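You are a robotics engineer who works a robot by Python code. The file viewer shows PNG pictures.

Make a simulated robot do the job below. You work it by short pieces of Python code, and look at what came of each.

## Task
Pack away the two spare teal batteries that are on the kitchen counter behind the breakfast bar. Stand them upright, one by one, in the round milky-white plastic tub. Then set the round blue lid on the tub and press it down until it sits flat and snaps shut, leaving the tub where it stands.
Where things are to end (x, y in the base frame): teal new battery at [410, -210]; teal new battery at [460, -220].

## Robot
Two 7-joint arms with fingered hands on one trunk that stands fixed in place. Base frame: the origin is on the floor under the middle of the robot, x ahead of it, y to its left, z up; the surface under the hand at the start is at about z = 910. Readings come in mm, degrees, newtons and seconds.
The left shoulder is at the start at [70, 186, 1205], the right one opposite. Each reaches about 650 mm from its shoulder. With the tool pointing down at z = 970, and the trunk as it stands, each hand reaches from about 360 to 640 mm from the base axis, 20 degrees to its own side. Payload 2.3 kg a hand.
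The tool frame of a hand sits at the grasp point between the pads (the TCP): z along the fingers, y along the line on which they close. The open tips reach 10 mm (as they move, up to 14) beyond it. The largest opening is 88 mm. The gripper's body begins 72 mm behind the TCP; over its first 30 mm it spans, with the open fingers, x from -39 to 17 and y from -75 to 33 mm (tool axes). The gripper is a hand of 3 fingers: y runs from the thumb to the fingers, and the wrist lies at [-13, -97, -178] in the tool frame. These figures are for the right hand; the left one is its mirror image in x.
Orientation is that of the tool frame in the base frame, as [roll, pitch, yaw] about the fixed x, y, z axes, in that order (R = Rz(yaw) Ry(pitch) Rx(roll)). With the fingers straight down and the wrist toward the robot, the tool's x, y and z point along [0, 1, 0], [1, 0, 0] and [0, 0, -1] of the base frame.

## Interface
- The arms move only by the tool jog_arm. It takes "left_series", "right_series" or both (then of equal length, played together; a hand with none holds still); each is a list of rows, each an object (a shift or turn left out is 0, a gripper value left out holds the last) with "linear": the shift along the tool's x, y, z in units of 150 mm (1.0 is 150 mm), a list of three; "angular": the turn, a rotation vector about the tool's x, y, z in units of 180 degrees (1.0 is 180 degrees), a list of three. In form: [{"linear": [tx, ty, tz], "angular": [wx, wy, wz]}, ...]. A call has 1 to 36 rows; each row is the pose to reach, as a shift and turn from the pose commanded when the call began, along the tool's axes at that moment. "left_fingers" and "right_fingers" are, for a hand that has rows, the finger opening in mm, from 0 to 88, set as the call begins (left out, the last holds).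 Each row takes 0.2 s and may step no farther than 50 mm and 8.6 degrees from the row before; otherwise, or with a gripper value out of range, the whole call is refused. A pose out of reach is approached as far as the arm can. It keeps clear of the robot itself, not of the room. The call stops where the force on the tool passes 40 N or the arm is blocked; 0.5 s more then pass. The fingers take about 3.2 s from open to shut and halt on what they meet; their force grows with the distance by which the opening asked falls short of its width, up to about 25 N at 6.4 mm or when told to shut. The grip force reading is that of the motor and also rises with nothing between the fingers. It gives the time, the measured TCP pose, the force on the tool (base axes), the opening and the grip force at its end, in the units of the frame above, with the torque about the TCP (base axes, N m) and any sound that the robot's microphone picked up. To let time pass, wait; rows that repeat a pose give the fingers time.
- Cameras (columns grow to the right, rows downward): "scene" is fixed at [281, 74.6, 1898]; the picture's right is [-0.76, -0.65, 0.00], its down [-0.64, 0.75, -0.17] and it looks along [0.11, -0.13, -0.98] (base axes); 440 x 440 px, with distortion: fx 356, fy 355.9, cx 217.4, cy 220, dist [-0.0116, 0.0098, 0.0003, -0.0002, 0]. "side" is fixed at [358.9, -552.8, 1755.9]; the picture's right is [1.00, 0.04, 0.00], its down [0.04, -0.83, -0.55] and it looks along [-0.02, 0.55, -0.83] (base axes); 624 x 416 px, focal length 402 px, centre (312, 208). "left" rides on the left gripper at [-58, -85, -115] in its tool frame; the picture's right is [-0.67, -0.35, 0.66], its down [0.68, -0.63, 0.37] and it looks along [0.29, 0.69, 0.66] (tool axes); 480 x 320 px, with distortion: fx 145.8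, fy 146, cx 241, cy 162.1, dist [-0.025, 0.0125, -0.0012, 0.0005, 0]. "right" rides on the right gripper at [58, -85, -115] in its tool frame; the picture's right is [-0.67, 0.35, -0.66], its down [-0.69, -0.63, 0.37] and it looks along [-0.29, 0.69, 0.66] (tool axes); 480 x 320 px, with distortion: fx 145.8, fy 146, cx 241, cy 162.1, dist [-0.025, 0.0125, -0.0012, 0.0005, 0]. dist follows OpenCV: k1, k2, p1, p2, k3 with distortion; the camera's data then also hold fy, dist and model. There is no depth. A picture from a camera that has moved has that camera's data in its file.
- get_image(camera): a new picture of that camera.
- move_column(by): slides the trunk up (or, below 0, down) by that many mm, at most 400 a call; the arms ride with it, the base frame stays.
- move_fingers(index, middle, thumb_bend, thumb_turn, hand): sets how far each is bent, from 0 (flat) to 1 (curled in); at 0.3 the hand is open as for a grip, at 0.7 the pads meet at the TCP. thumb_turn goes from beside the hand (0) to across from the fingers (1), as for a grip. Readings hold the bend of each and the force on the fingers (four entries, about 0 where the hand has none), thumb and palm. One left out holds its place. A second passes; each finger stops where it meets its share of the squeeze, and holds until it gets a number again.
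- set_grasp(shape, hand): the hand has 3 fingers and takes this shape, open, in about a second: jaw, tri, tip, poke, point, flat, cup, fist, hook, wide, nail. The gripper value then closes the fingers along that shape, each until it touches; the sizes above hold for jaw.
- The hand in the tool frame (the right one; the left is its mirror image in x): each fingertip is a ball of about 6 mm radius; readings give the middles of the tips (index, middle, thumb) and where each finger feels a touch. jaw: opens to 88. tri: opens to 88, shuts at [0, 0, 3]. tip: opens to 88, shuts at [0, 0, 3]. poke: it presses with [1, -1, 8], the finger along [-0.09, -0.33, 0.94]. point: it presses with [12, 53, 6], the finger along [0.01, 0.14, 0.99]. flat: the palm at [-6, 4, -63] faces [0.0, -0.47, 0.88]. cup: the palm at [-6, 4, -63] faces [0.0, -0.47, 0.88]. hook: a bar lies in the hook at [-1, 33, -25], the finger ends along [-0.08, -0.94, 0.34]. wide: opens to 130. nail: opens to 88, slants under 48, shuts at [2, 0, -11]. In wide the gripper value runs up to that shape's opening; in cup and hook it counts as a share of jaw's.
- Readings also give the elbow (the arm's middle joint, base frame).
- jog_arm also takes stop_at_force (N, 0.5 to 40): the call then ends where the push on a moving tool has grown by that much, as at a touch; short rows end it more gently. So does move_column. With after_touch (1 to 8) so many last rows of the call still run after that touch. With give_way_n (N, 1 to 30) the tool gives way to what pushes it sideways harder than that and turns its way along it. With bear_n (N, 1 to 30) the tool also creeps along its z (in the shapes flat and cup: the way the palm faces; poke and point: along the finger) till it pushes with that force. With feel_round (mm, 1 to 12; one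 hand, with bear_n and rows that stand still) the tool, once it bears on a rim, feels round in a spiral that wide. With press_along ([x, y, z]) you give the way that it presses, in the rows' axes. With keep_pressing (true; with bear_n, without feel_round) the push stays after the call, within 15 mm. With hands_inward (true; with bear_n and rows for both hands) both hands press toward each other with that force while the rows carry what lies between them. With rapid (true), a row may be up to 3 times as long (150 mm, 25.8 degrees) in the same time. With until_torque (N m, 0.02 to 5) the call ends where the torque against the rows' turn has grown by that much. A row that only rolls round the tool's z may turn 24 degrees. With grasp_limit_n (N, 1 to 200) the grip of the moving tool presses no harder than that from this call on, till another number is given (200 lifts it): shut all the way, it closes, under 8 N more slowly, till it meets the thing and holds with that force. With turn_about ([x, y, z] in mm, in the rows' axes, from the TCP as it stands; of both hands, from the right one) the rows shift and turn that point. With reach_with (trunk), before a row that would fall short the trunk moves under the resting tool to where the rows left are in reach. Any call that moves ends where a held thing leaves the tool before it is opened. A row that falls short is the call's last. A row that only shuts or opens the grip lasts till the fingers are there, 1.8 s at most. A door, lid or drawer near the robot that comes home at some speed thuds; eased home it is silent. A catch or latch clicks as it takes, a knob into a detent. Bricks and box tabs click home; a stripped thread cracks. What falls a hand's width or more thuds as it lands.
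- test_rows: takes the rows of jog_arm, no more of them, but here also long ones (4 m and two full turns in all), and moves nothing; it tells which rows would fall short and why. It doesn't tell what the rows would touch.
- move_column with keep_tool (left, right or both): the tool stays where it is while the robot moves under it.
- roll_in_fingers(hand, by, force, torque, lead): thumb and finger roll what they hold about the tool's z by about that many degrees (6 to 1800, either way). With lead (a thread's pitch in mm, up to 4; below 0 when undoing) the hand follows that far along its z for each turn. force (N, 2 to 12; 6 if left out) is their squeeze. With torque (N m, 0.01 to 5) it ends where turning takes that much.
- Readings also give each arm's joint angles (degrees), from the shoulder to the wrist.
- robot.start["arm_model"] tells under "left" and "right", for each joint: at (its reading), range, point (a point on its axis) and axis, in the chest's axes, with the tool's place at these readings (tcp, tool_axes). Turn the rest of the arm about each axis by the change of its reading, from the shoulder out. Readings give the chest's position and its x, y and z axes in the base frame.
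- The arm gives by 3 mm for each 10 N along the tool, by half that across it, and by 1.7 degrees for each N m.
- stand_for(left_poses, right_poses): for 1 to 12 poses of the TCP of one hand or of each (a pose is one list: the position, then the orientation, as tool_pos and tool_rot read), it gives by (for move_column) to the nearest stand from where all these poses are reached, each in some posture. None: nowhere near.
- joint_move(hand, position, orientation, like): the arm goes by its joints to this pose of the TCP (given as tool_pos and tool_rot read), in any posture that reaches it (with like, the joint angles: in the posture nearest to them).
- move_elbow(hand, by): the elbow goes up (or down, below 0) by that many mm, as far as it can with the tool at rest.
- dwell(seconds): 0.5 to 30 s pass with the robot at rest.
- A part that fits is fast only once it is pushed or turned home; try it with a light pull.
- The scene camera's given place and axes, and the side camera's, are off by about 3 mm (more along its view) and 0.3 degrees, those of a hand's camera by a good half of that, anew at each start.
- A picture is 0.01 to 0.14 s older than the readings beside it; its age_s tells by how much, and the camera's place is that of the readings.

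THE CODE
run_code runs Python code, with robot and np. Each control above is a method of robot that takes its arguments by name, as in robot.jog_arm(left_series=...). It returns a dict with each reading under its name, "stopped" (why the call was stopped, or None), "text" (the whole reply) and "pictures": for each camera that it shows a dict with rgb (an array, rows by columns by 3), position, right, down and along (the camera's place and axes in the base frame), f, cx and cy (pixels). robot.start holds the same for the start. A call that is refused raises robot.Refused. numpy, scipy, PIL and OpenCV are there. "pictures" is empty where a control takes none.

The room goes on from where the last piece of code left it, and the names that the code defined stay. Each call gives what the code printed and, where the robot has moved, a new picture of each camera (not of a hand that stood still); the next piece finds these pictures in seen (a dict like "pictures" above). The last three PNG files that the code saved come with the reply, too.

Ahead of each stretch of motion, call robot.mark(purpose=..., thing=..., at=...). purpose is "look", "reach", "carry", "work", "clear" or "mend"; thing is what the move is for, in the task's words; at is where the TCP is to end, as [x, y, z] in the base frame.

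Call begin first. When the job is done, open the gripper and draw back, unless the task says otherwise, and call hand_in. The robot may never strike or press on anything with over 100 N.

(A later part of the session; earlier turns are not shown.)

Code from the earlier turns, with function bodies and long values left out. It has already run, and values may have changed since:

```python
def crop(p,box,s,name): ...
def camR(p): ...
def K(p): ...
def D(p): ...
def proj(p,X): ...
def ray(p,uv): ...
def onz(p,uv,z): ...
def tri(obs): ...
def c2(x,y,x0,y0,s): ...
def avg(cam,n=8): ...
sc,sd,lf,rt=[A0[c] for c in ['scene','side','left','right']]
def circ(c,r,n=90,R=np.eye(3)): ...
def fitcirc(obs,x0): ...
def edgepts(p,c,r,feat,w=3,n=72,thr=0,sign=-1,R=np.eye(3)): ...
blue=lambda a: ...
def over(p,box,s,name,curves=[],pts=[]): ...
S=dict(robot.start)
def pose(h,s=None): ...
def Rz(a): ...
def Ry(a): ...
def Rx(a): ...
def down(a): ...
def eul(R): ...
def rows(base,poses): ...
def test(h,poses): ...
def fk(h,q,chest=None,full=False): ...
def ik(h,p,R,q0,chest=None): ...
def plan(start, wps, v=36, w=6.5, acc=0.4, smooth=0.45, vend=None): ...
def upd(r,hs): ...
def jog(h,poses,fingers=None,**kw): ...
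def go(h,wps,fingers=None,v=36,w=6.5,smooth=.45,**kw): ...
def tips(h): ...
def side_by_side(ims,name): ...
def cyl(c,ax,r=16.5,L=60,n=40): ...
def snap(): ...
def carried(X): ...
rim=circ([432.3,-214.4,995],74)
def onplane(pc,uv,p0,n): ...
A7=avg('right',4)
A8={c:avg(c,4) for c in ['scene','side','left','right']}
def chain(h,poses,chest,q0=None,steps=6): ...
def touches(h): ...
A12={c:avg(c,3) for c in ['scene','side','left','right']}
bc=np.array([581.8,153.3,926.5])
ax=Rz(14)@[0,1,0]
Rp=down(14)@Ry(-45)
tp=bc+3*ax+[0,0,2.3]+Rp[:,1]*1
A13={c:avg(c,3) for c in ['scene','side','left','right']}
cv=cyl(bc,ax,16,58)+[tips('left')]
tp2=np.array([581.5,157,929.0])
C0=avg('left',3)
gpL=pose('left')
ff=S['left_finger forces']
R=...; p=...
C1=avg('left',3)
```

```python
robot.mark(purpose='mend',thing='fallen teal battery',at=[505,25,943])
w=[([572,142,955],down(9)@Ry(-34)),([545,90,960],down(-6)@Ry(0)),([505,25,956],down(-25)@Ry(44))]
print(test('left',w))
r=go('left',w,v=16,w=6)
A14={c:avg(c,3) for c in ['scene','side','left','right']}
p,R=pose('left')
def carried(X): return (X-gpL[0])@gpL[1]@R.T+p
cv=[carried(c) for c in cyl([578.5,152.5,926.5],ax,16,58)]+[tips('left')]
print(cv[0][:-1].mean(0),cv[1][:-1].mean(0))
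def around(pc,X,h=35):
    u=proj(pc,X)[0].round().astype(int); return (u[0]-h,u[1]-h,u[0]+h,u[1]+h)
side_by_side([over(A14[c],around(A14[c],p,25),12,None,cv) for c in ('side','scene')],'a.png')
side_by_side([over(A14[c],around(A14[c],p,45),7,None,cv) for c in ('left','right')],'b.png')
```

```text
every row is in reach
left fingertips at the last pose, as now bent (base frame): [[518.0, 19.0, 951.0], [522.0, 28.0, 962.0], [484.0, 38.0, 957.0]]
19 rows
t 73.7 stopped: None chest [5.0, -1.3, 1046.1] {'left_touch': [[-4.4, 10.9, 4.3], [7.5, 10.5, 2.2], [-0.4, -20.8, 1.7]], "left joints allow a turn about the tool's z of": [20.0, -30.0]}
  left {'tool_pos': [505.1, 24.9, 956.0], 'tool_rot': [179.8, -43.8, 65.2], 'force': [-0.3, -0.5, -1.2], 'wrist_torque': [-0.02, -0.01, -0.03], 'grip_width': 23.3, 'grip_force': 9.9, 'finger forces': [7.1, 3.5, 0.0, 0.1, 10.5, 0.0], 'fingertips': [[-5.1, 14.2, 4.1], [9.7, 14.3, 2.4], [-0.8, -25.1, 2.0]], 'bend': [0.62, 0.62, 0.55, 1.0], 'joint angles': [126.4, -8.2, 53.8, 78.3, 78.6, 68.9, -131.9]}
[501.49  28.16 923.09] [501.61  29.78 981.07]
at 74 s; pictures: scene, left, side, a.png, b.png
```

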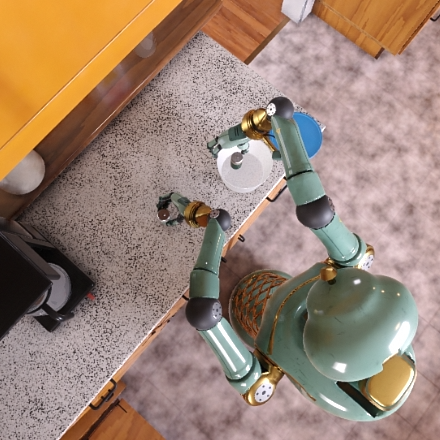

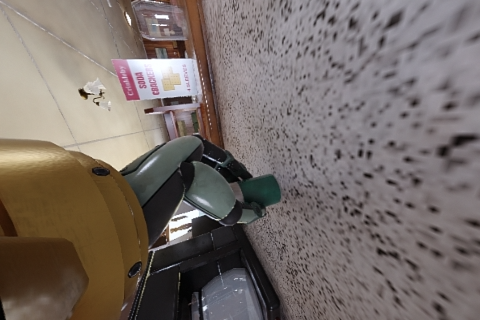

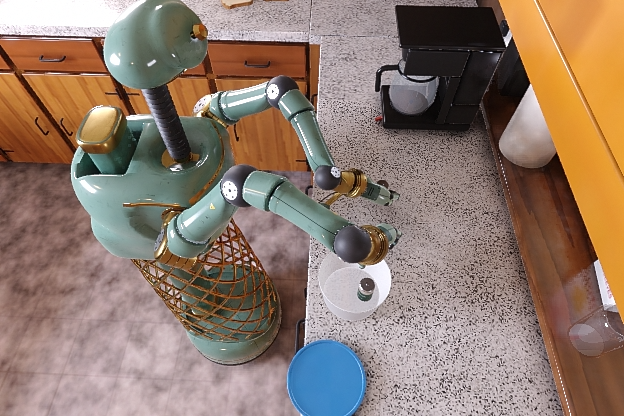

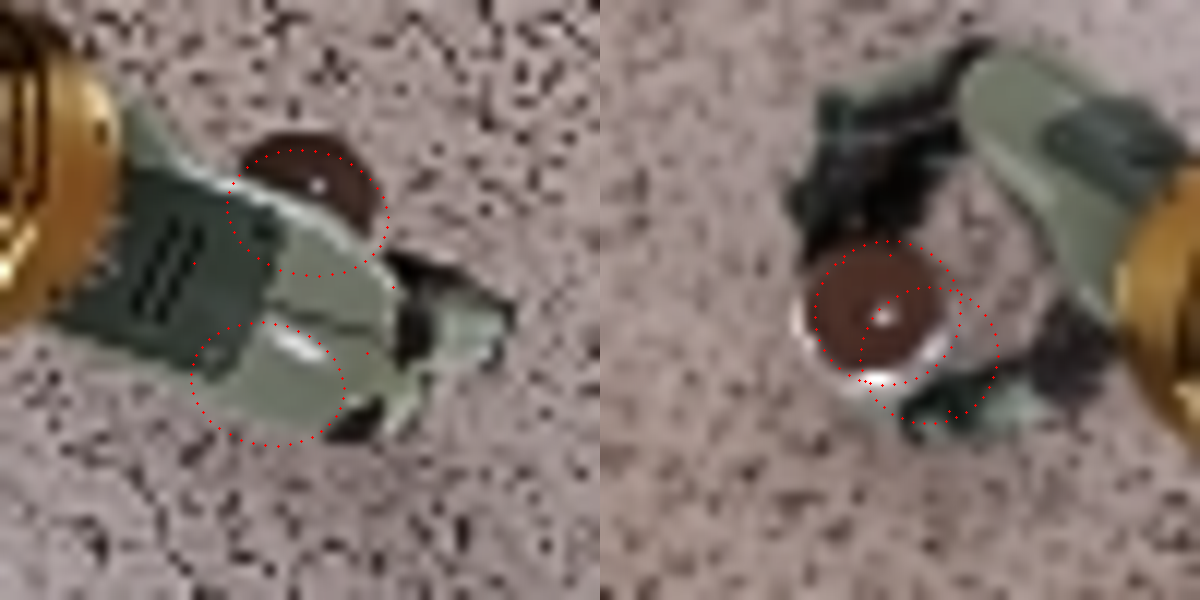

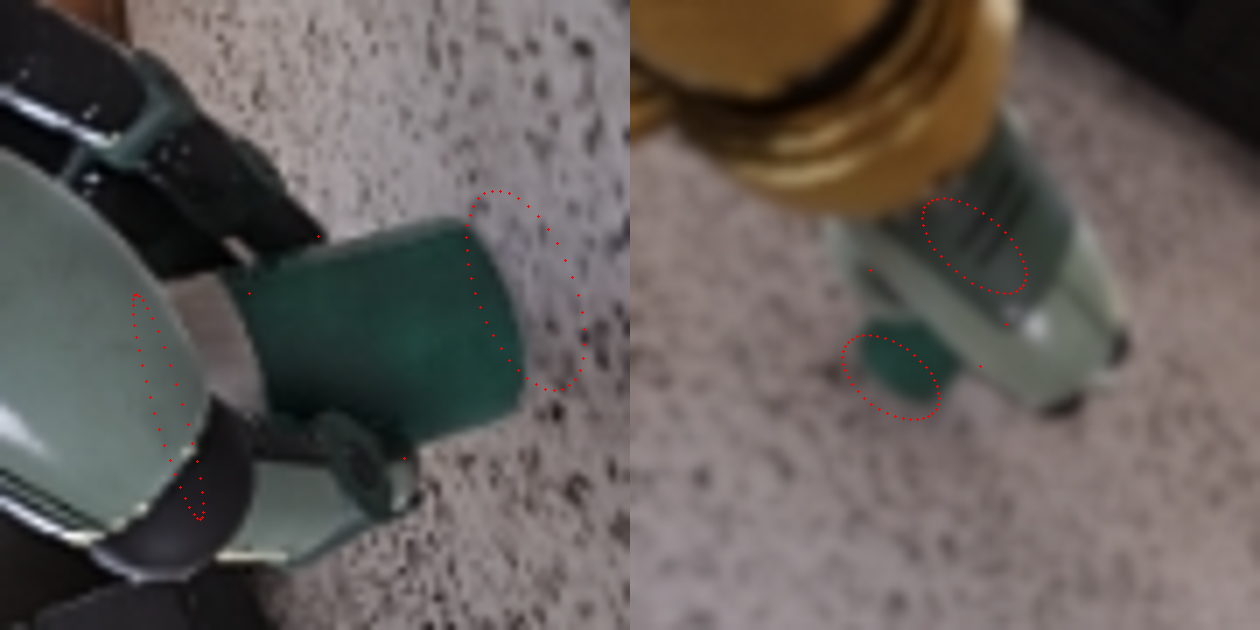

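```python
Rs=down(-25)@Ry(46)
ps=[([505,25,953],down(-25)@Ry(45)),([505,25,950],Rs),([505,25,947],Rs)]+[([505,25,z],Rs) for z in np.arange(945,934,-1.3)]
r=jog('left',ps,stop_at_force=2.5)
A15={c:avg(c,3) for c in ['scene','side','left']}
p,R=pose('left')
cv=[circ([502,31,z],16,40) for z in (910.5,969)]
side_by_side([over(A15[c],around(A15[c],p,25),12,None,cv) for c in ('side','scene')],'a.png')
side_by_side([over(a['left'],around(A15['left'],p,45),7,None,cv) for a in (A14,A15)],'b.png')
```

```text
t 76.6 stopped: stopped in row 12 (left hand): the force on the tool changed by as much as was asked; the commanded pose now lies on the row's line, as far along as the tool got chest [4.5, -1.6, 1046.1] {'left_touch': [[-4.9, 11.4, 4.2], [9.2, 11.0, 1.9], [0.9, -21.2, 2.2]], "left joints allow a turn about the tool's z of": [20.0, -30.0], 'stopped in row 12 (left hand)': "the force on the tool changed by as much as was asked; the commanded pose now lies on the row's line, as far along as the tool got"}
  left {'tool_pos': [506.3, 26.0, 940.1], 'tool_rot': [-179.8, -45.7, 64.9], 'force': [0.0, -0.2, -0.2], 'wrist_torque': [0.0, -0.03, 0.01], 'grip_width': 23.3, 'grip_force': 10.0, 'finger forces': [7.5, 3.6, 0.0, 0.0, 10.8, 0.1], 'fingertips': [[-4.2, 14.3, 3.8], [9.7, 14.3, 2.4], [0.8, -24.8, 2.4]], 'bend': [0.62, 0.62, 0.55, 1.0], 'joint angles': [124.1, -10.3, 51.5, 78.2, 76.3, 68.8, -129.2]}
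at 77 s; pictures: scene, left, side, a.png, b.png
```

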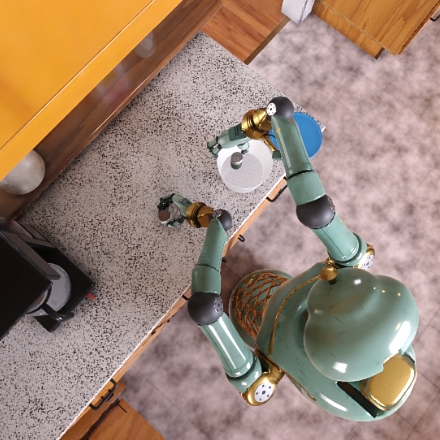

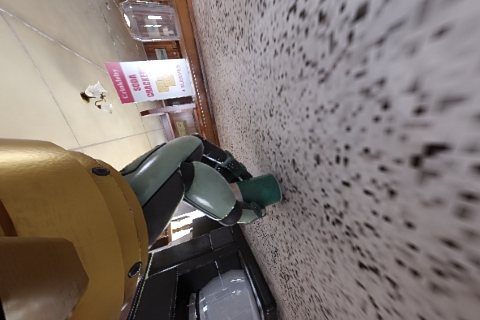

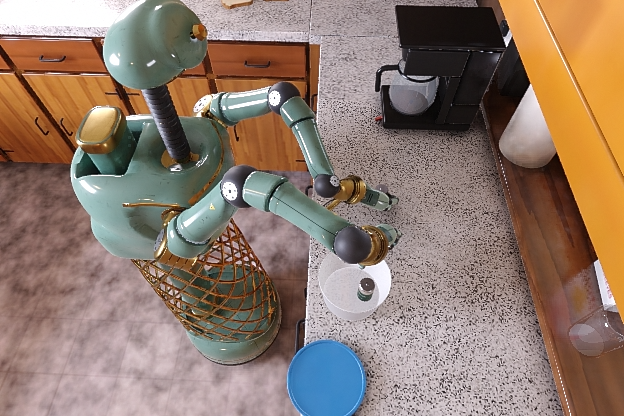

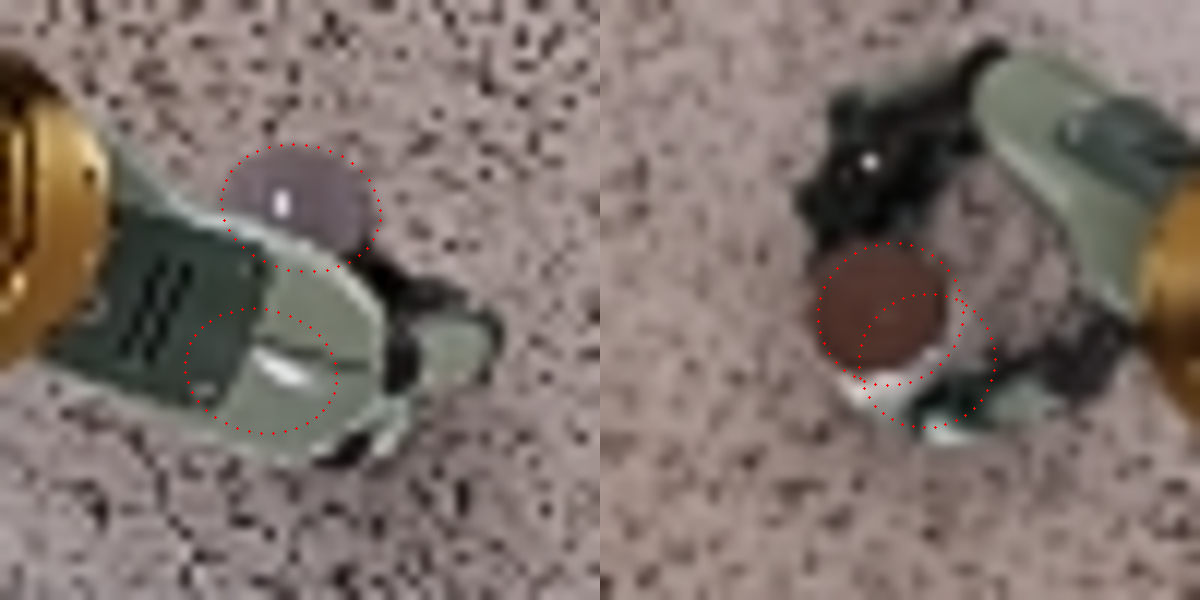

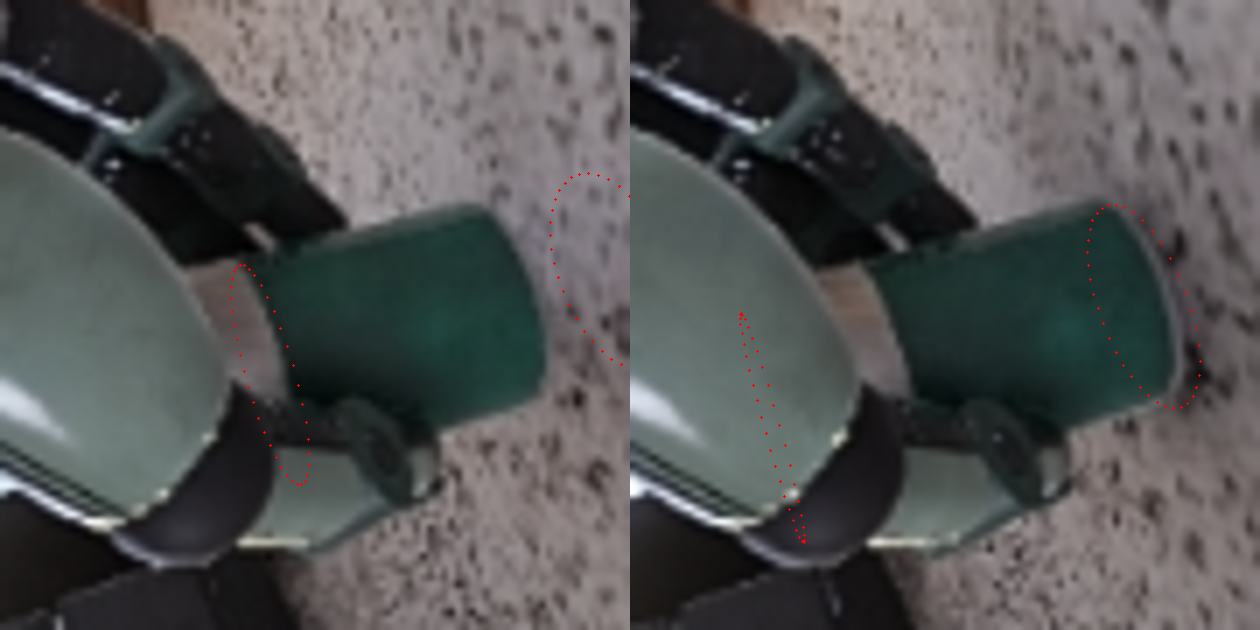

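```python
robot.mark(purpose='clear',thing='fallen teal battery',at=[460,190,1050])
p,R=pose('left')
r=jog('left',[(p,R)],fingers=66)
w=[(p+[-4,-4,62],R),([490,70,1035],down(-28)@Ry(32)),([460,190,1050],down(-35))]
print(test('left',w))
r=go('left',w,v=30)
if r['stopped'] is None:
    robot.mark(purpose='reach',thing='teal battery (second one)',at=[503,31,951])
    w=[([498,10,1035],down(37)),([503,31,1000],down(36))]
    print(test('right',w+[([503,31,951],down(36))]))
    r=go('right',w,v=34)
A16={c:avg(c,3) for c in ['scene','side','left','right']}
p=[503,31,960]
cv=[circ([503,31,z],16,40) for z in (910.5,969)]+[tips('right')]
side_by_side([over(A16[c],around(A16[c],p,25),12,None,cv) for c in ('side','scene')],'a.png')
side_by_side([over(A16[c],around(A16[c],p,45),7,None,cv) for c in ('left','right')],'b.png')
```

```text
t 78.0 stopped: None chest [4.6, -1.6, 1046.1] {'left_mean force': [0.24, 0.24, 0.05], 'right_mean force': [0.11, 0.03, 0.24], "left joints allow a turn about the tool's z of": [20.0, -30.0]}
  left {'tool_pos': [505.9, 25.7, 939.8], 'tool_rot': [-179.7, -45.9, 64.8], 'force': [0.2, 0.0, -0.5], 'wrist_torque': [0.03, -0.01, -0.02], 'grip_width': 66.7, 'grip_force': 0.0, 'finger forces': [0.0, 0.0, 0.1, 0.0, 0.1, 0.0], 'fingertips': [[-5.4, 38.7, 3.3], [9.5, 38.3, 3.4], [-0.3, -40.0, 2.6]], 'bend': [0.4, 0.4, 0.39, 0.99], 'joint angles': [124.1, -10.4, 51.5, 78.3, 76.3, 68.9, -129.1]}
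left hand would fall short: row 3 (row 3: joint 7 at its end (1 is at the shoulder); short by 27.0 mm and 7.0 degrees; another posture of the arm reaches the last pose; with reach_with the robot looks for a place from which the rows are in reach)
left fingertips at the last pose, as now bent (base frame): [[488.0, 163.0, 1047.0], [496.0, 175.0, 1047.0], [426.0, 212.0, 1047.0]]
12 rows
t 80.5 stopped: None chest [5.9, 1.0, 1045.2] {'left hand out of reach, approached as far as the arm can': 'row 10 (row 10: joint 7 at its end (1 is at the shoulder); short by 5.0 mm and 1.0 degrees)', "left joints allow a turn about the tool's z of": [0.0, -120.0]}
  left {'tool_pos': [466.3, 164.8, 1047.1], 'tool_rot': [-179.8, -7.2, 56.5], 'force': [0.2, -0.3, -1.0], 'wrist_torque': [0.04, 0.03, 0.02], 'grip_width': 66.5, 'grip_force': 0.2, 'finger forces': [0.0, 0.1, 0.0, 0.0, 0.1, 0.0], 'fingertips': [[-5.4, 38.7, 3.3], [9.5, 38.3, 3.4], [-0.3, -40.0, 2.6]], 'bend': [0.4, 0.4, 0.39, 0.99], 'joint angles': [123.1, 44.4, 86.4, 85.6, 99.8, 75.5, -172.0]}
every row is in reach
right fingertips at the last pose, as now bent (base frame): [[528.0, 54.0, 948.0], [537.0, 43.0, 948.0], [475.0, 10.0, 949.0]]
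10 rows
t 84.5 stopped: None chest [4.5, 2.3, 1046.5] {'right hand out of reach, approached as far as the arm can': "row 9 (row 9: the arm would meet the robot's body; short by 20.0 mm and 1.0 degrees)", "right joints allow a turn about the tool's z of": [0.0, -20.0]}
  right {'tool_pos': [500.3, 15.0, 1025.1], 'tool_rot': [-179.7, 0.2, 126.7], 'force': [0.1, -0.4, 0.0], 'wrist_torque': [0.0, 0.02, -0.02], 'grip_width': 58.8, 'grip_force': 0.1, 'finger forces': [0.1, 0.0, 0.0, 0.0, 0.1, 0.0], 'fingertips': [[5.0, 34.3, 4.4], [-8.6, 34.3, 3.3], [0.4, -34.7, 3.0]], 'bend': [0.44, 0.44, 0.43, 0.99], 'joint angles': [142.6, -16.6, 9.0, 56.7, -157.0, 49.2, 153.1]}
at 85 s; pictures: scene, right, left, side, a.png, b.png
```

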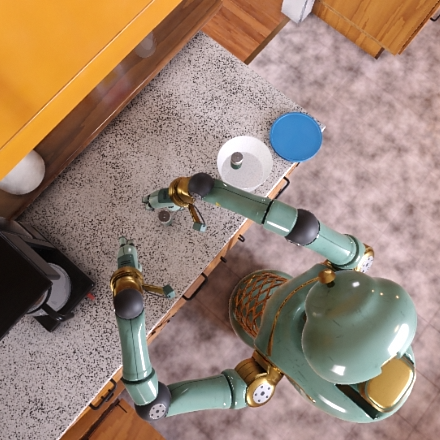

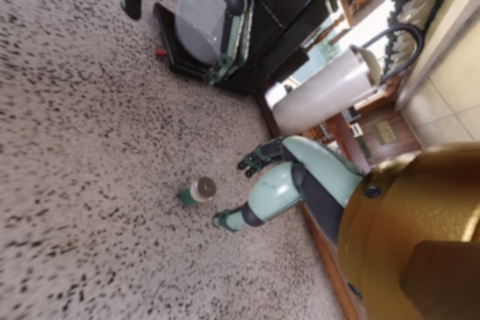

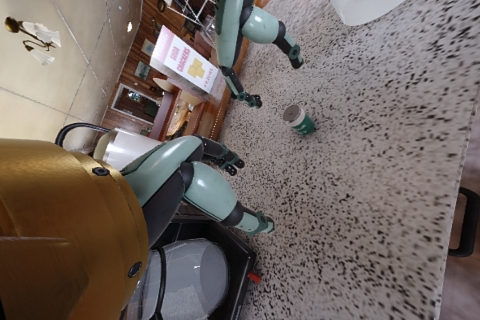

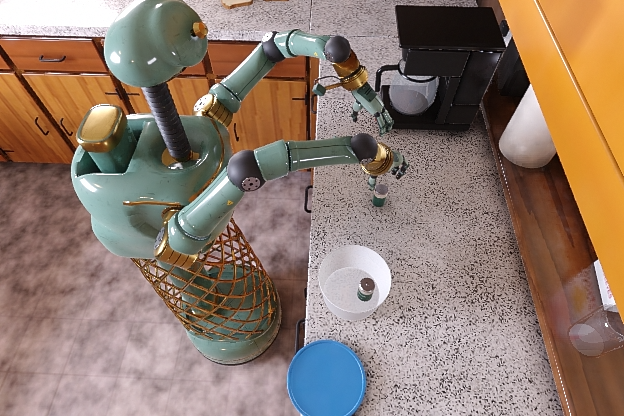

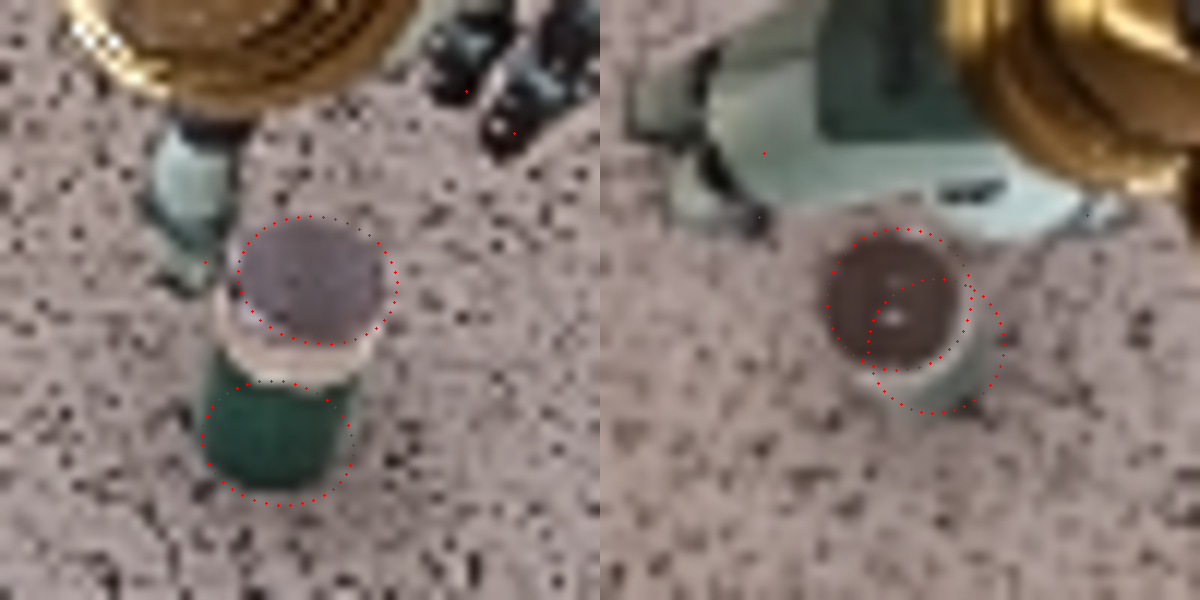

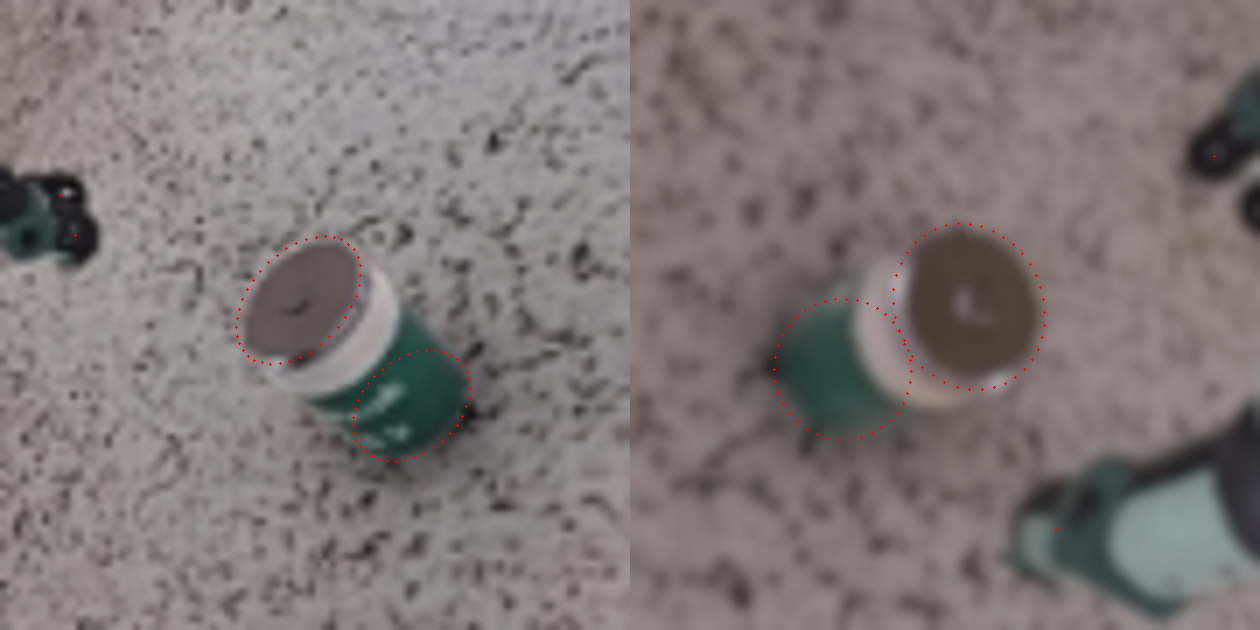

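```python
for a in (36,45,55,65):
    w=[([503,31,995],down(a)),([503,31,951],down(a))]
    ps=plan(pose('right'),w,v=20)
    print(a,test('right',ps))
    ps2=plan(ps[-1],[([500,25,1040],down(a)),([455,-100,1055],down(70)),([410,-208,1054],down(80)),([410,-208,955],down(80))],v=30)
    print('   ',test('right',ps+ps2))
print(S['right_elbow'])
```

```text
36 every row is in reach
right fingertips at the last pose, as now bent (base frame): [[527.0, 55.0, 946.0], [536.0, 45.0, 946.0], [474.0, 11.0, 947.0]]
    every row is in reach
right fingertips at the last pose, as now bent (base frame): [[410.0, -173.0, 949.0], [424.0, -175.0, 949.0], [403.0, -242.0, 949.0]]
45 every row is in reach
right fingertips at the last pose, as now bent (base frame): [[523.0, 59.0, 946.0], [533.0, 50.0, 946.0], [477.0, 7.0, 947.0]]
    every row is in reach
right fingertips at the last pose, as now bent (base frame): [[410.0, -173.0, 949.0], [424.0, -175.0, 949.0], [403.0, -242.0, 949.0]]
55 every row is in reach
right fingertips at the last pose, as now bent (base frame): [[518.0, 62.0, 946.0], [530.0, 55.0, 946.0], [482.0, 3.0, 947.0]]
    every row is in reach
right fingertips at the last pose, as now bent (base frame): [[410.0, -173.0, 949.0], [424.0, -175.0, 949.0], [403.0, -242.0, 949.0]]
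65 every row is in reach
right fingertips at the last pose, as now bent (base frame): [[512.0, 64.0, 946.0], [525.0, 59.0, 946.0], [487.0, 0.0, 947.0]]
    every row is in reach
right fingertips at the last pose, as now bent (base frame): [[410.0, -173.0, 949.0], [424.0, -175.0, 949.0], [403.0, -242.0, 949.0]]
[222.6, -115.6, 1202.9]
at 85 s; pictures: scene, side
```

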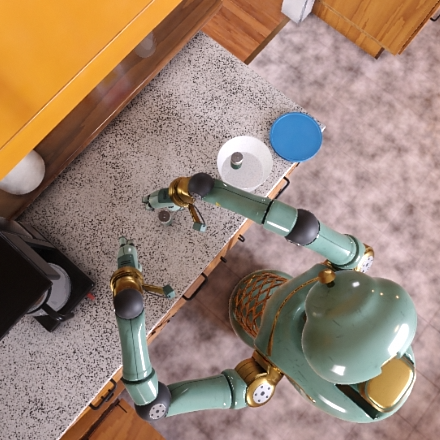

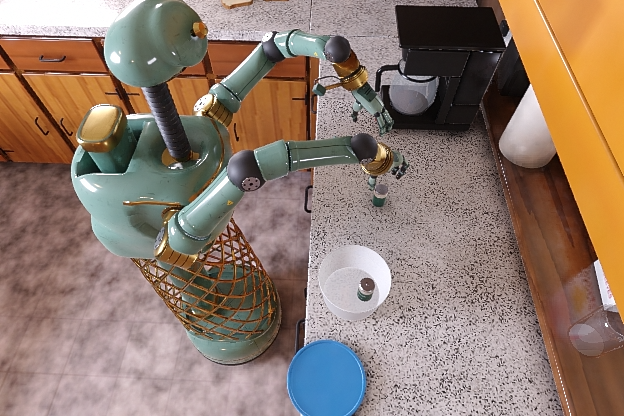

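```python
Rg=down(55); b2=np.array([503,31,951.5]); tp=b2+2*Rg[:,1]
r=go('right',[(tp+[0,0,36],Rg)],v=20)
e=pose('right')[0]-tp; print(e)
if np.linalg.norm(e[:2])<4:
    r=go('right',[(tp,Rg)],v=20)
    e=Rg.T@(pose('right')[0]-tp); print(e)
    if abs(e[0])<1.6 and abs(e[1])<3 and abs(e[2])<3:
        r=jog('right',[(tp,Rg)]*10,fingers=0,grasp_limit_n=10)
        D0=snap()
        side_by_side([over(D0[c],around(D0[c],tp,45),7,None) for c in ('left','right')],'a.png')
```

```text
5 rows
t 86.0 stopped: None chest [4.8, 2.4, 1046.9] {"right joints allow a turn about the tool's z of": [0.0, -10.0]}
  right {'tool_pos': [502.9, 32.4, 984.9], 'tool_rot': [179.6, -0.1, 144.9], 'force': [-0.5, 0.0, -0.5], 'wrist_torque': [0.01, 0.03, 0.0], 'grip_width': 58.8, 'grip_force': 0.1, 'finger forces': [0.1, 0.0, 0.0, 0.0, 0.0, 0.0], 'fingertips': [[5.0, 34.3, 4.4], [-8.6, 34.3, 3.3], [0.4, -34.7, 3.0]], 'bend': [0.44, 0.44, 0.43, 0.99], 'joint angles': [131.9, -15.7, 8.9, 49.3, -148.5, 52.9, 130.7]}
[-1.25 -0.24 33.4 ]
4 rows
t 87.4 stopped: None chest [4.8, 2.5, 1046.9] {"right joints allow a turn about the tool's z of": [0.0, -10.0]}
  right {'tool_pos': [504.5, 33.3, 952.1], 'tool_rot': [179.7, -0.1, 144.9], 'force': [-0.6, 0.0, -0.4], 'wrist_torque': [-0.02, 0.0, 0.0], 'grip_width': 58.8, 'grip_force': 0.1, 'finger forces': [0.0, 0.1, 0.0, 0.0, 0.0, 0.0], 'fingertips': [[5.0, 34.3, 4.4], [-8.6, 34.3, 3.3], [0.4, -34.7, 3.0]], 'bend': [0.44, 0.44, 0.43, 0.99], 'joint angles': [129.7, -15.9, 9.3, 54.1, -146.6, 46.6, 126.7]}
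[ 0.09  0.74 -0.6 ]
t 89.5 stopped: None chest [4.9, 2.3, 1046.9] {'left_mean force': [-0.09, 0.06, 0.07], 'right_mean force': [0.08, -0.11, -0.05], 'right_touch': [[5.1, 13.0, 4.0], [-7.3, 11.0, 4.3], [1.3, -19.0, 3.7]], "right joints allow a turn about the tool's z of": [0.0, -10.0]}
  right {'tool_pos': [504.0, 33.8, 953.3], 'tool_rot': [-179.6, 0.0, 145.1], 'force': [0.2, 0.0, -0.8], 'wrist_torque': [-0.01, 0.01, -0.01], 'grip_width': 22.2, 'grip_force': 10.2, 'finger forces': [6.1, 3.7, 0.0, 0.0, 9.9, 0.0], 'fingertips': [[5.4, 16.1, 4.0], [-9.3, 15.4, 4.2], [0.1, -23.7, 3.1]], 'bend': [0.6, 0.62, 0.56, 1.0], 'joint angles': [129.3, -16.3, 8.8, 53.0, -147.0, 47.8, 127.0]}
at 90 s; pictures: scene, right, side, a.png
```

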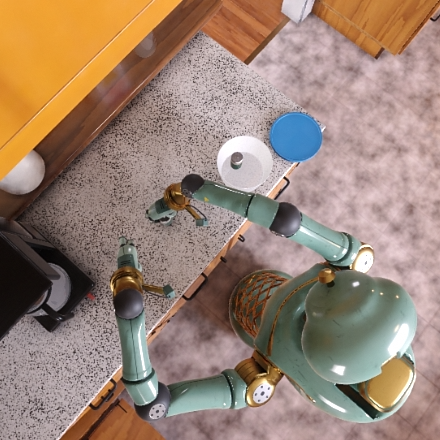

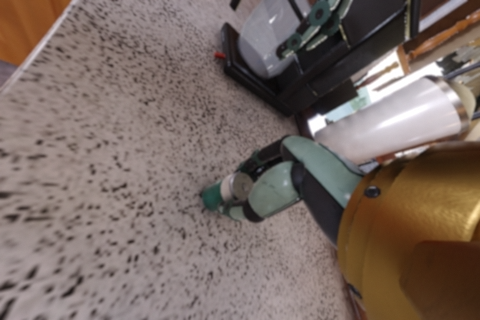

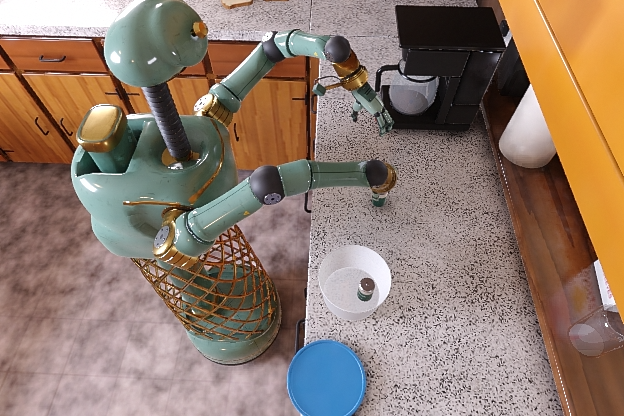

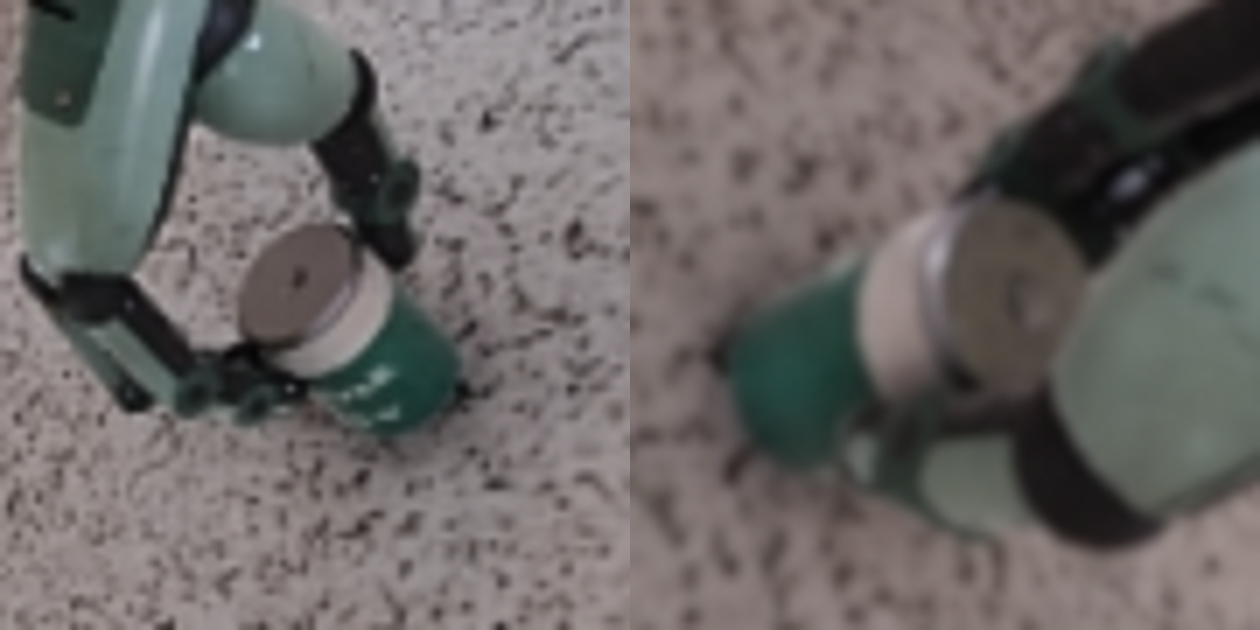

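```python
robot.mark(purpose='carry',thing='teal battery (second one)',at=[410,-206,956])
gpR=pose('right')
Rt=down(74)
w=[([502,30,1000],down(56)),([485,-20,1048],down(60)),([450,-110,1058],down(67)),([410,-206,1056],Rt)]
r=go('right',w,v=21,smooth=.8)
A17={c:avg(c,3) for c in ['scene','side','right']}
side_by_side([over(b['right'],(190,150,270,230),7,None) for b in (D0,A17)],'a.png')
print(test('right',plan(pose('right'),[([410,-206,955],Rt)],v=20)))
```

```text
18 rows
t 93.7 stopped: None chest [5.7, 0.6, 1044.9] {'right_touch': [[4.5, 13.0, 3.1], [-7.9, 10.3, 3.5], [0.0, -19.5, 2.4]], "right joints allow a turn about the tool's z of": [60.0, -30.0]}
  right {'tool_pos': [408.8, -209.9, 1055.1], 'tool_rot': [-180.0, 0.1, 163.8], 'force': [0.7, 0.3, -1.7], 'wrist_torque': [0.0, 0.0, 0.01], 'grip_width': 23.6, 'grip_force': 10.1, 'finger forces': [6.4, 3.8, 0.1, 0.0, 10.1, 0.1], 'fingertips': [[5.0, 17.3, 3.5], [-9.3, 15.4, 4.2], [0.1, -23.1, 2.2]], 'bend': [0.61, 0.62, 0.55, 1.0], 'joint angles': [152.8, 7.1, -22.3, 69.3, -139.1, 88.5, 79.8]}
every row is in reach
right fingertips at the last pose, as now bent (base frame): [[411.0, -187.0, 952.0], [425.0, -192.0, 951.0], [405.0, -226.0, 953.0]]
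at 94 s; pictures: scene, right, side, a.png
```

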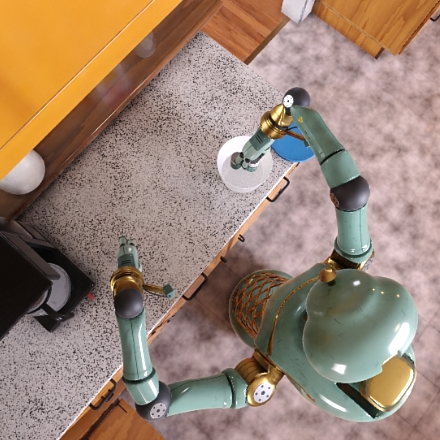

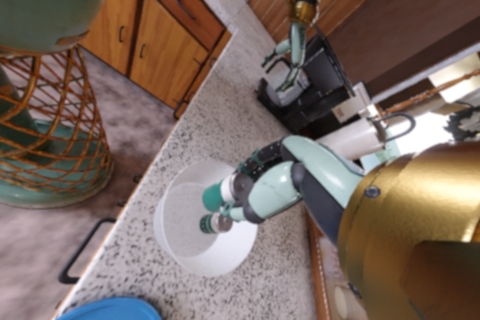

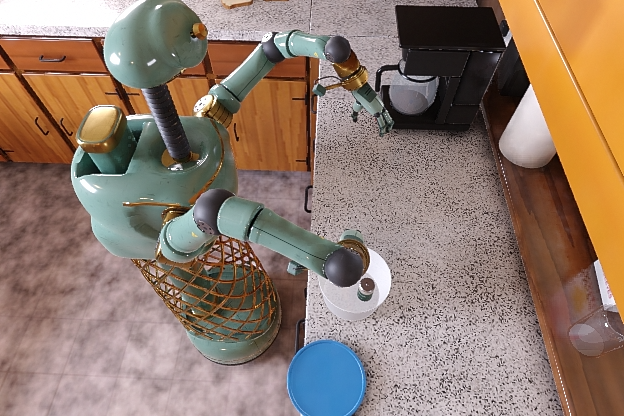

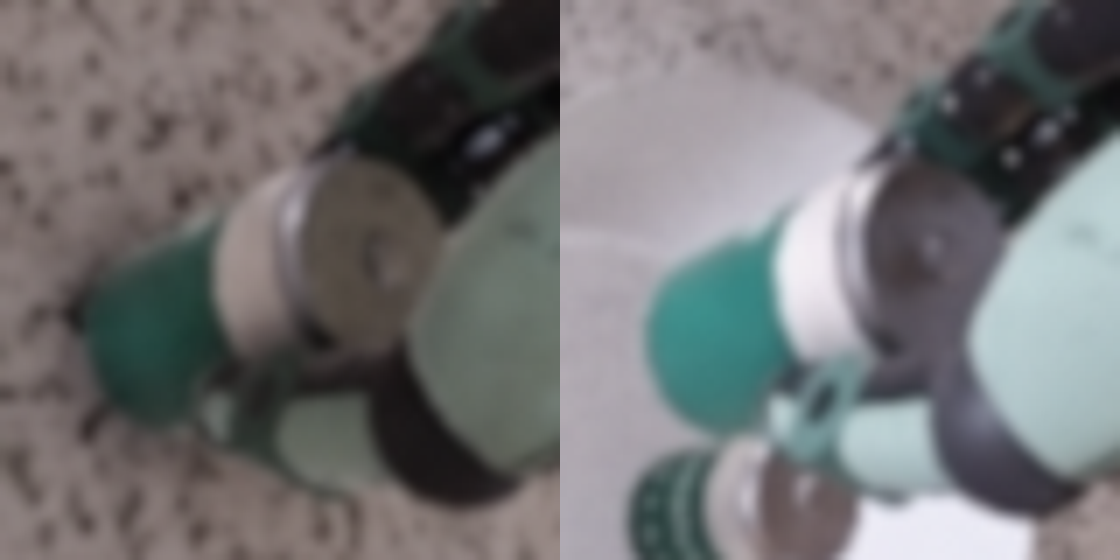

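```python
r=go('right',[([410,-207,964],Rt)],v=24)
p,R=pose('right')
r=jog('right',[([410,-207,z],Rt) for z in np.arange(p[2]-2,950,-1.5)],stop_at_force=2.5)
p,R=pose('right')
if r['stopped'] and 953<p[2]<960 and S['right_grip_force']>7:
    A18=avg('right',4)
    robot.mark(purpose='clear',thing='teal battery (second one)',at=[410,-209,1035])
    r=jog('right',[(p,R)],fingers=46)
    r=go('right',[(p+[0,-2,25],R),(p+[0,-2,80],R)],v=24)
A19={c:avg(c,4) for c in ['scene','side','left','right']}
cv=[circ([x,y,z],16,40) for x,y in [(460,-221),(409,-210.5)] for z in (913,971)]+[tips('right'),rim]
over(A19['right'],(130,140,280,300),6,'a.png',cv)
```

```text
6 rows
t 96.1 stopped: None chest [5.8, 0.6, 1044.9] {'right_touch': [[5.2, 12.8, 2.6], [-7.6, 10.7, 4.2], [-0.1, -19.1, 1.5]], "right joints allow a turn about the tool's z of": [70.0, -60.0]}
  right {'tool_pos': [410.0, -204.9, 963.0], 'tool_rot': [-180.0, 0.0, 164.2], 'force': [0.1, 0.4, -1.0], 'wrist_torque': [0.0, 0.0, -0.02], 'grip_width': 23.6, 'grip_force': 10.1, 'finger forces': [6.4, 3.8, 0.0, 0.1, 10.2, 0.0], 'fingertips': [[5.0, 17.3, 3.5], [-9.3, 15.4, 4.2], [0.1, -23.1, 2.2]], 'bend': [0.61, 0.62, 0.55, 1.0], 'joint angles': [147.2, 7.2, -20.9, 85.6, -135.0, 72.2, 65.5]}
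t 98.1 stopped: stopped in row 8 (right hand): the force on the tool changed by as much as was asked; the commanded pose now lies on the row's line, as far along as the tool got chest [5.8, 0.6, 1044.9] {'right_touch': [[4.9, 11.9, 3.2], [-7.2, 11.1, 3.7], [-0.2, -19.0, 2.5]], "right joints allow a turn about the tool's z of": [70.0, -60.0], 'stopped in row 8 (right hand)': "the force on the tool changed by as much as was asked; the commanded pose now lies on the row's line, as far along as the tool got"}
  right {'tool_pos': [412.1, -206.4, 956.3], 'tool_rot': [-180.0, 0.0, 164.2], 'force': [-0.5, -0.5, -0.2], 'wrist_torque': [0.0, 0.0, -0.01], 'grip_width': 24.1, 'grip_force': 9.7, 'finger forces': [6.5, 3.8, 0.1, 0.1, 10.5, 0.0], 'fingertips': [[5.0, 17.3, 3.5], [-9.3, 15.4, 4.2], [0.1, -23.1, 2.2]], 'bend': [0.61, 0.62, 0.55, 1.0], 'joint angles': [146.1, 7.7, -20.9, 85.8, -134.6, 71.4, 64.3]}
t 99.4 stopped: None chest [5.5, 0.7, 1044.9] {'left_mean force': [-0.11, -0.14, -0.09], 'right_mean force': [0.24, 0.0, 0.12], "right joints allow a turn about the tool's z of": [70.0, -60.0]}
  right {'tool_pos': [412.0, -206.3, 956.5], 'tool_rot': [-180.0, 0.0, 164.2], 'force': [0.2, 0.4, -0.9], 'wrist_torque': [0.0, -0.01, 0.0], 'grip_width': 45.7, 'grip_force': 0.0, 'finger forces': [0.1, 0.0, 0.0, 0.1, 0.1, 0.1], 'fingertips': [[4.7, 27.5, 4.0], [-9.1, 28.8, 3.3], [0.0, -30.6, 2.8]], 'bend': [0.49, 0.49, 0.49, 1.0], 'joint angles': [146.1, 7.6, -20.9, 85.7, -134.6, 71.4, 64.4]}
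6 rows
t 101.1 stopped: None chest [5.4, 0.7, 1044.9] {"right joints allow a turn about the tool's z of": [60.0, -30.0]}
  right {'tool_pos': [411.0, -208.9, 1036.3], 'tool_rot': [-180.0, 0.0, 164.2], 'force': [0.0, -0.6, 1.0], 'wrist_torque': [-0.01, 0.02, -0.02], 'grip_width': 46.5, 'grip_force': 0.1, 'finger forces': [0.0, 0.1, 0.0, 0.1, 0.0, 0.0], 'fingertips': [[4.5, 29.1, 4.0], [-9.1, 28.8, 3.3], [0.0, -30.6, 2.8]], 'bend': [0.49, 0.49, 0.49, 1.0], 'joint angles': [150.9, 5.7, -24.3, 72.3, -136.3, 86.7, 75.6]}
at 101 s; pictures: scene, right, side, a.png
```

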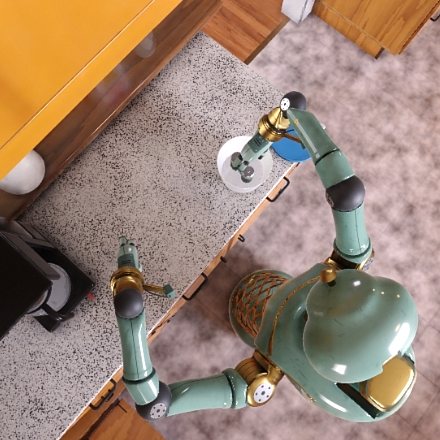

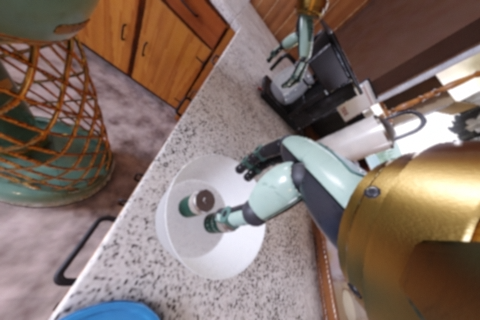

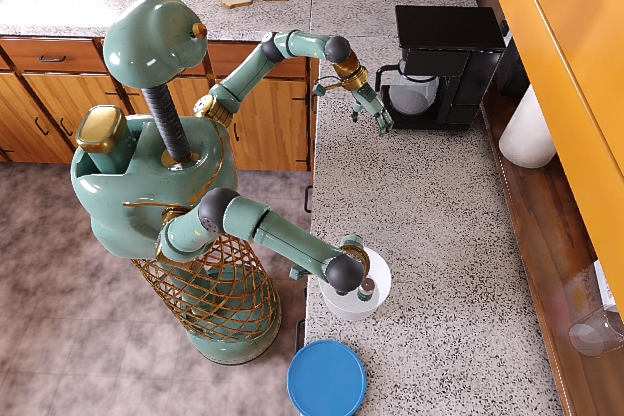

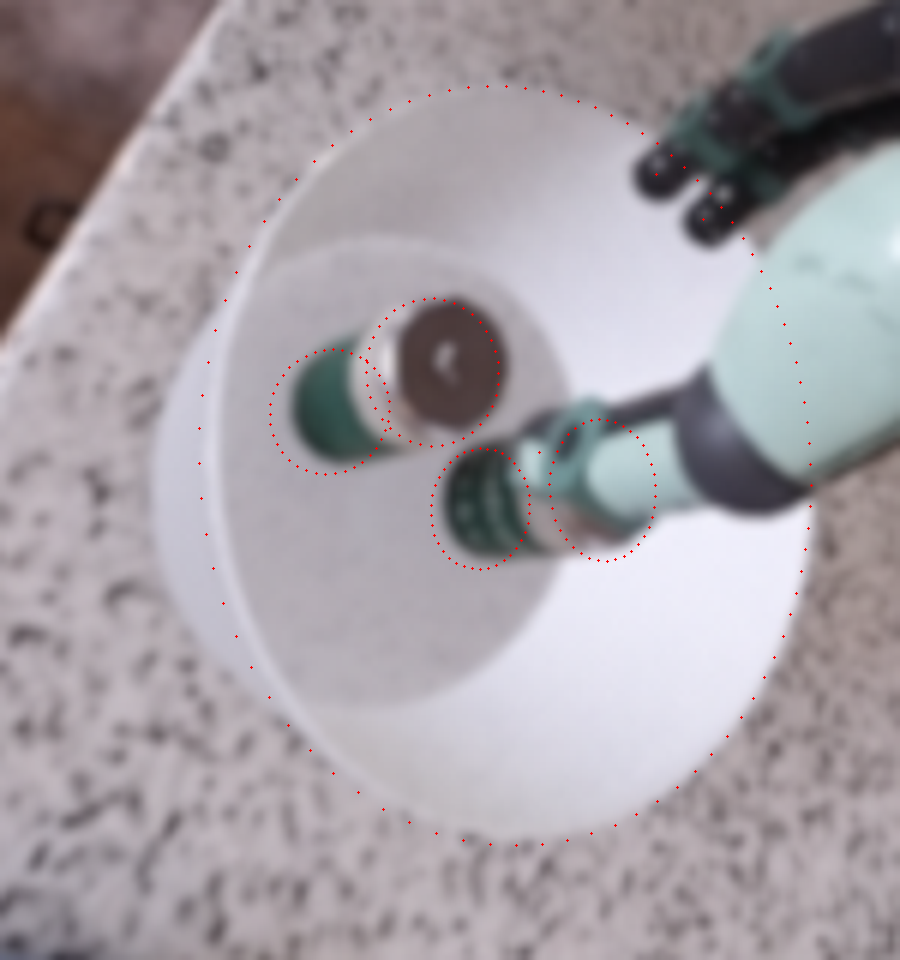

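```python
def enh(p,box,s,name=None,lo=None,hi=None,cv=[]):
    a=np.array(p['rgb'],float)[...,2]*0.5+np.array(p['rgb'],float)[...,1]*0.5
    sub=a[box[1]:box[3],box[0]:box[2]]; m=blue(np.array(p['rgb'],float))[box[1]:box[3],box[0]:box[2]]>60
    lo=np.percentile(sub[m],.5) if lo is None else lo; hi=np.percentile(sub[m],99.7) if hi is None else hi
    q=dict(p); q['rgb']=np.repeat(((a-lo)/(hi-lo)*255)[...,None],3,2)
    return over(q,box,s,name,cv)
side_by_side([over(A7,(0,200,90,320),7,None),enh(A7,(0,200,90,320),7)],'a.png')
side_by_side([over(A8['right'],(0,200,90,320),7,None),enh(A8['right'],(0,200,90,320),7)],'b.png')
sdd=avg('side',16)
side_by_side([enh(sdd,(282,334,372,416),8),enh(sc,(262,105,330,170),10)],'c.png')
```

```text
at 101 s; pictures: a.png, b.png, c.png
```

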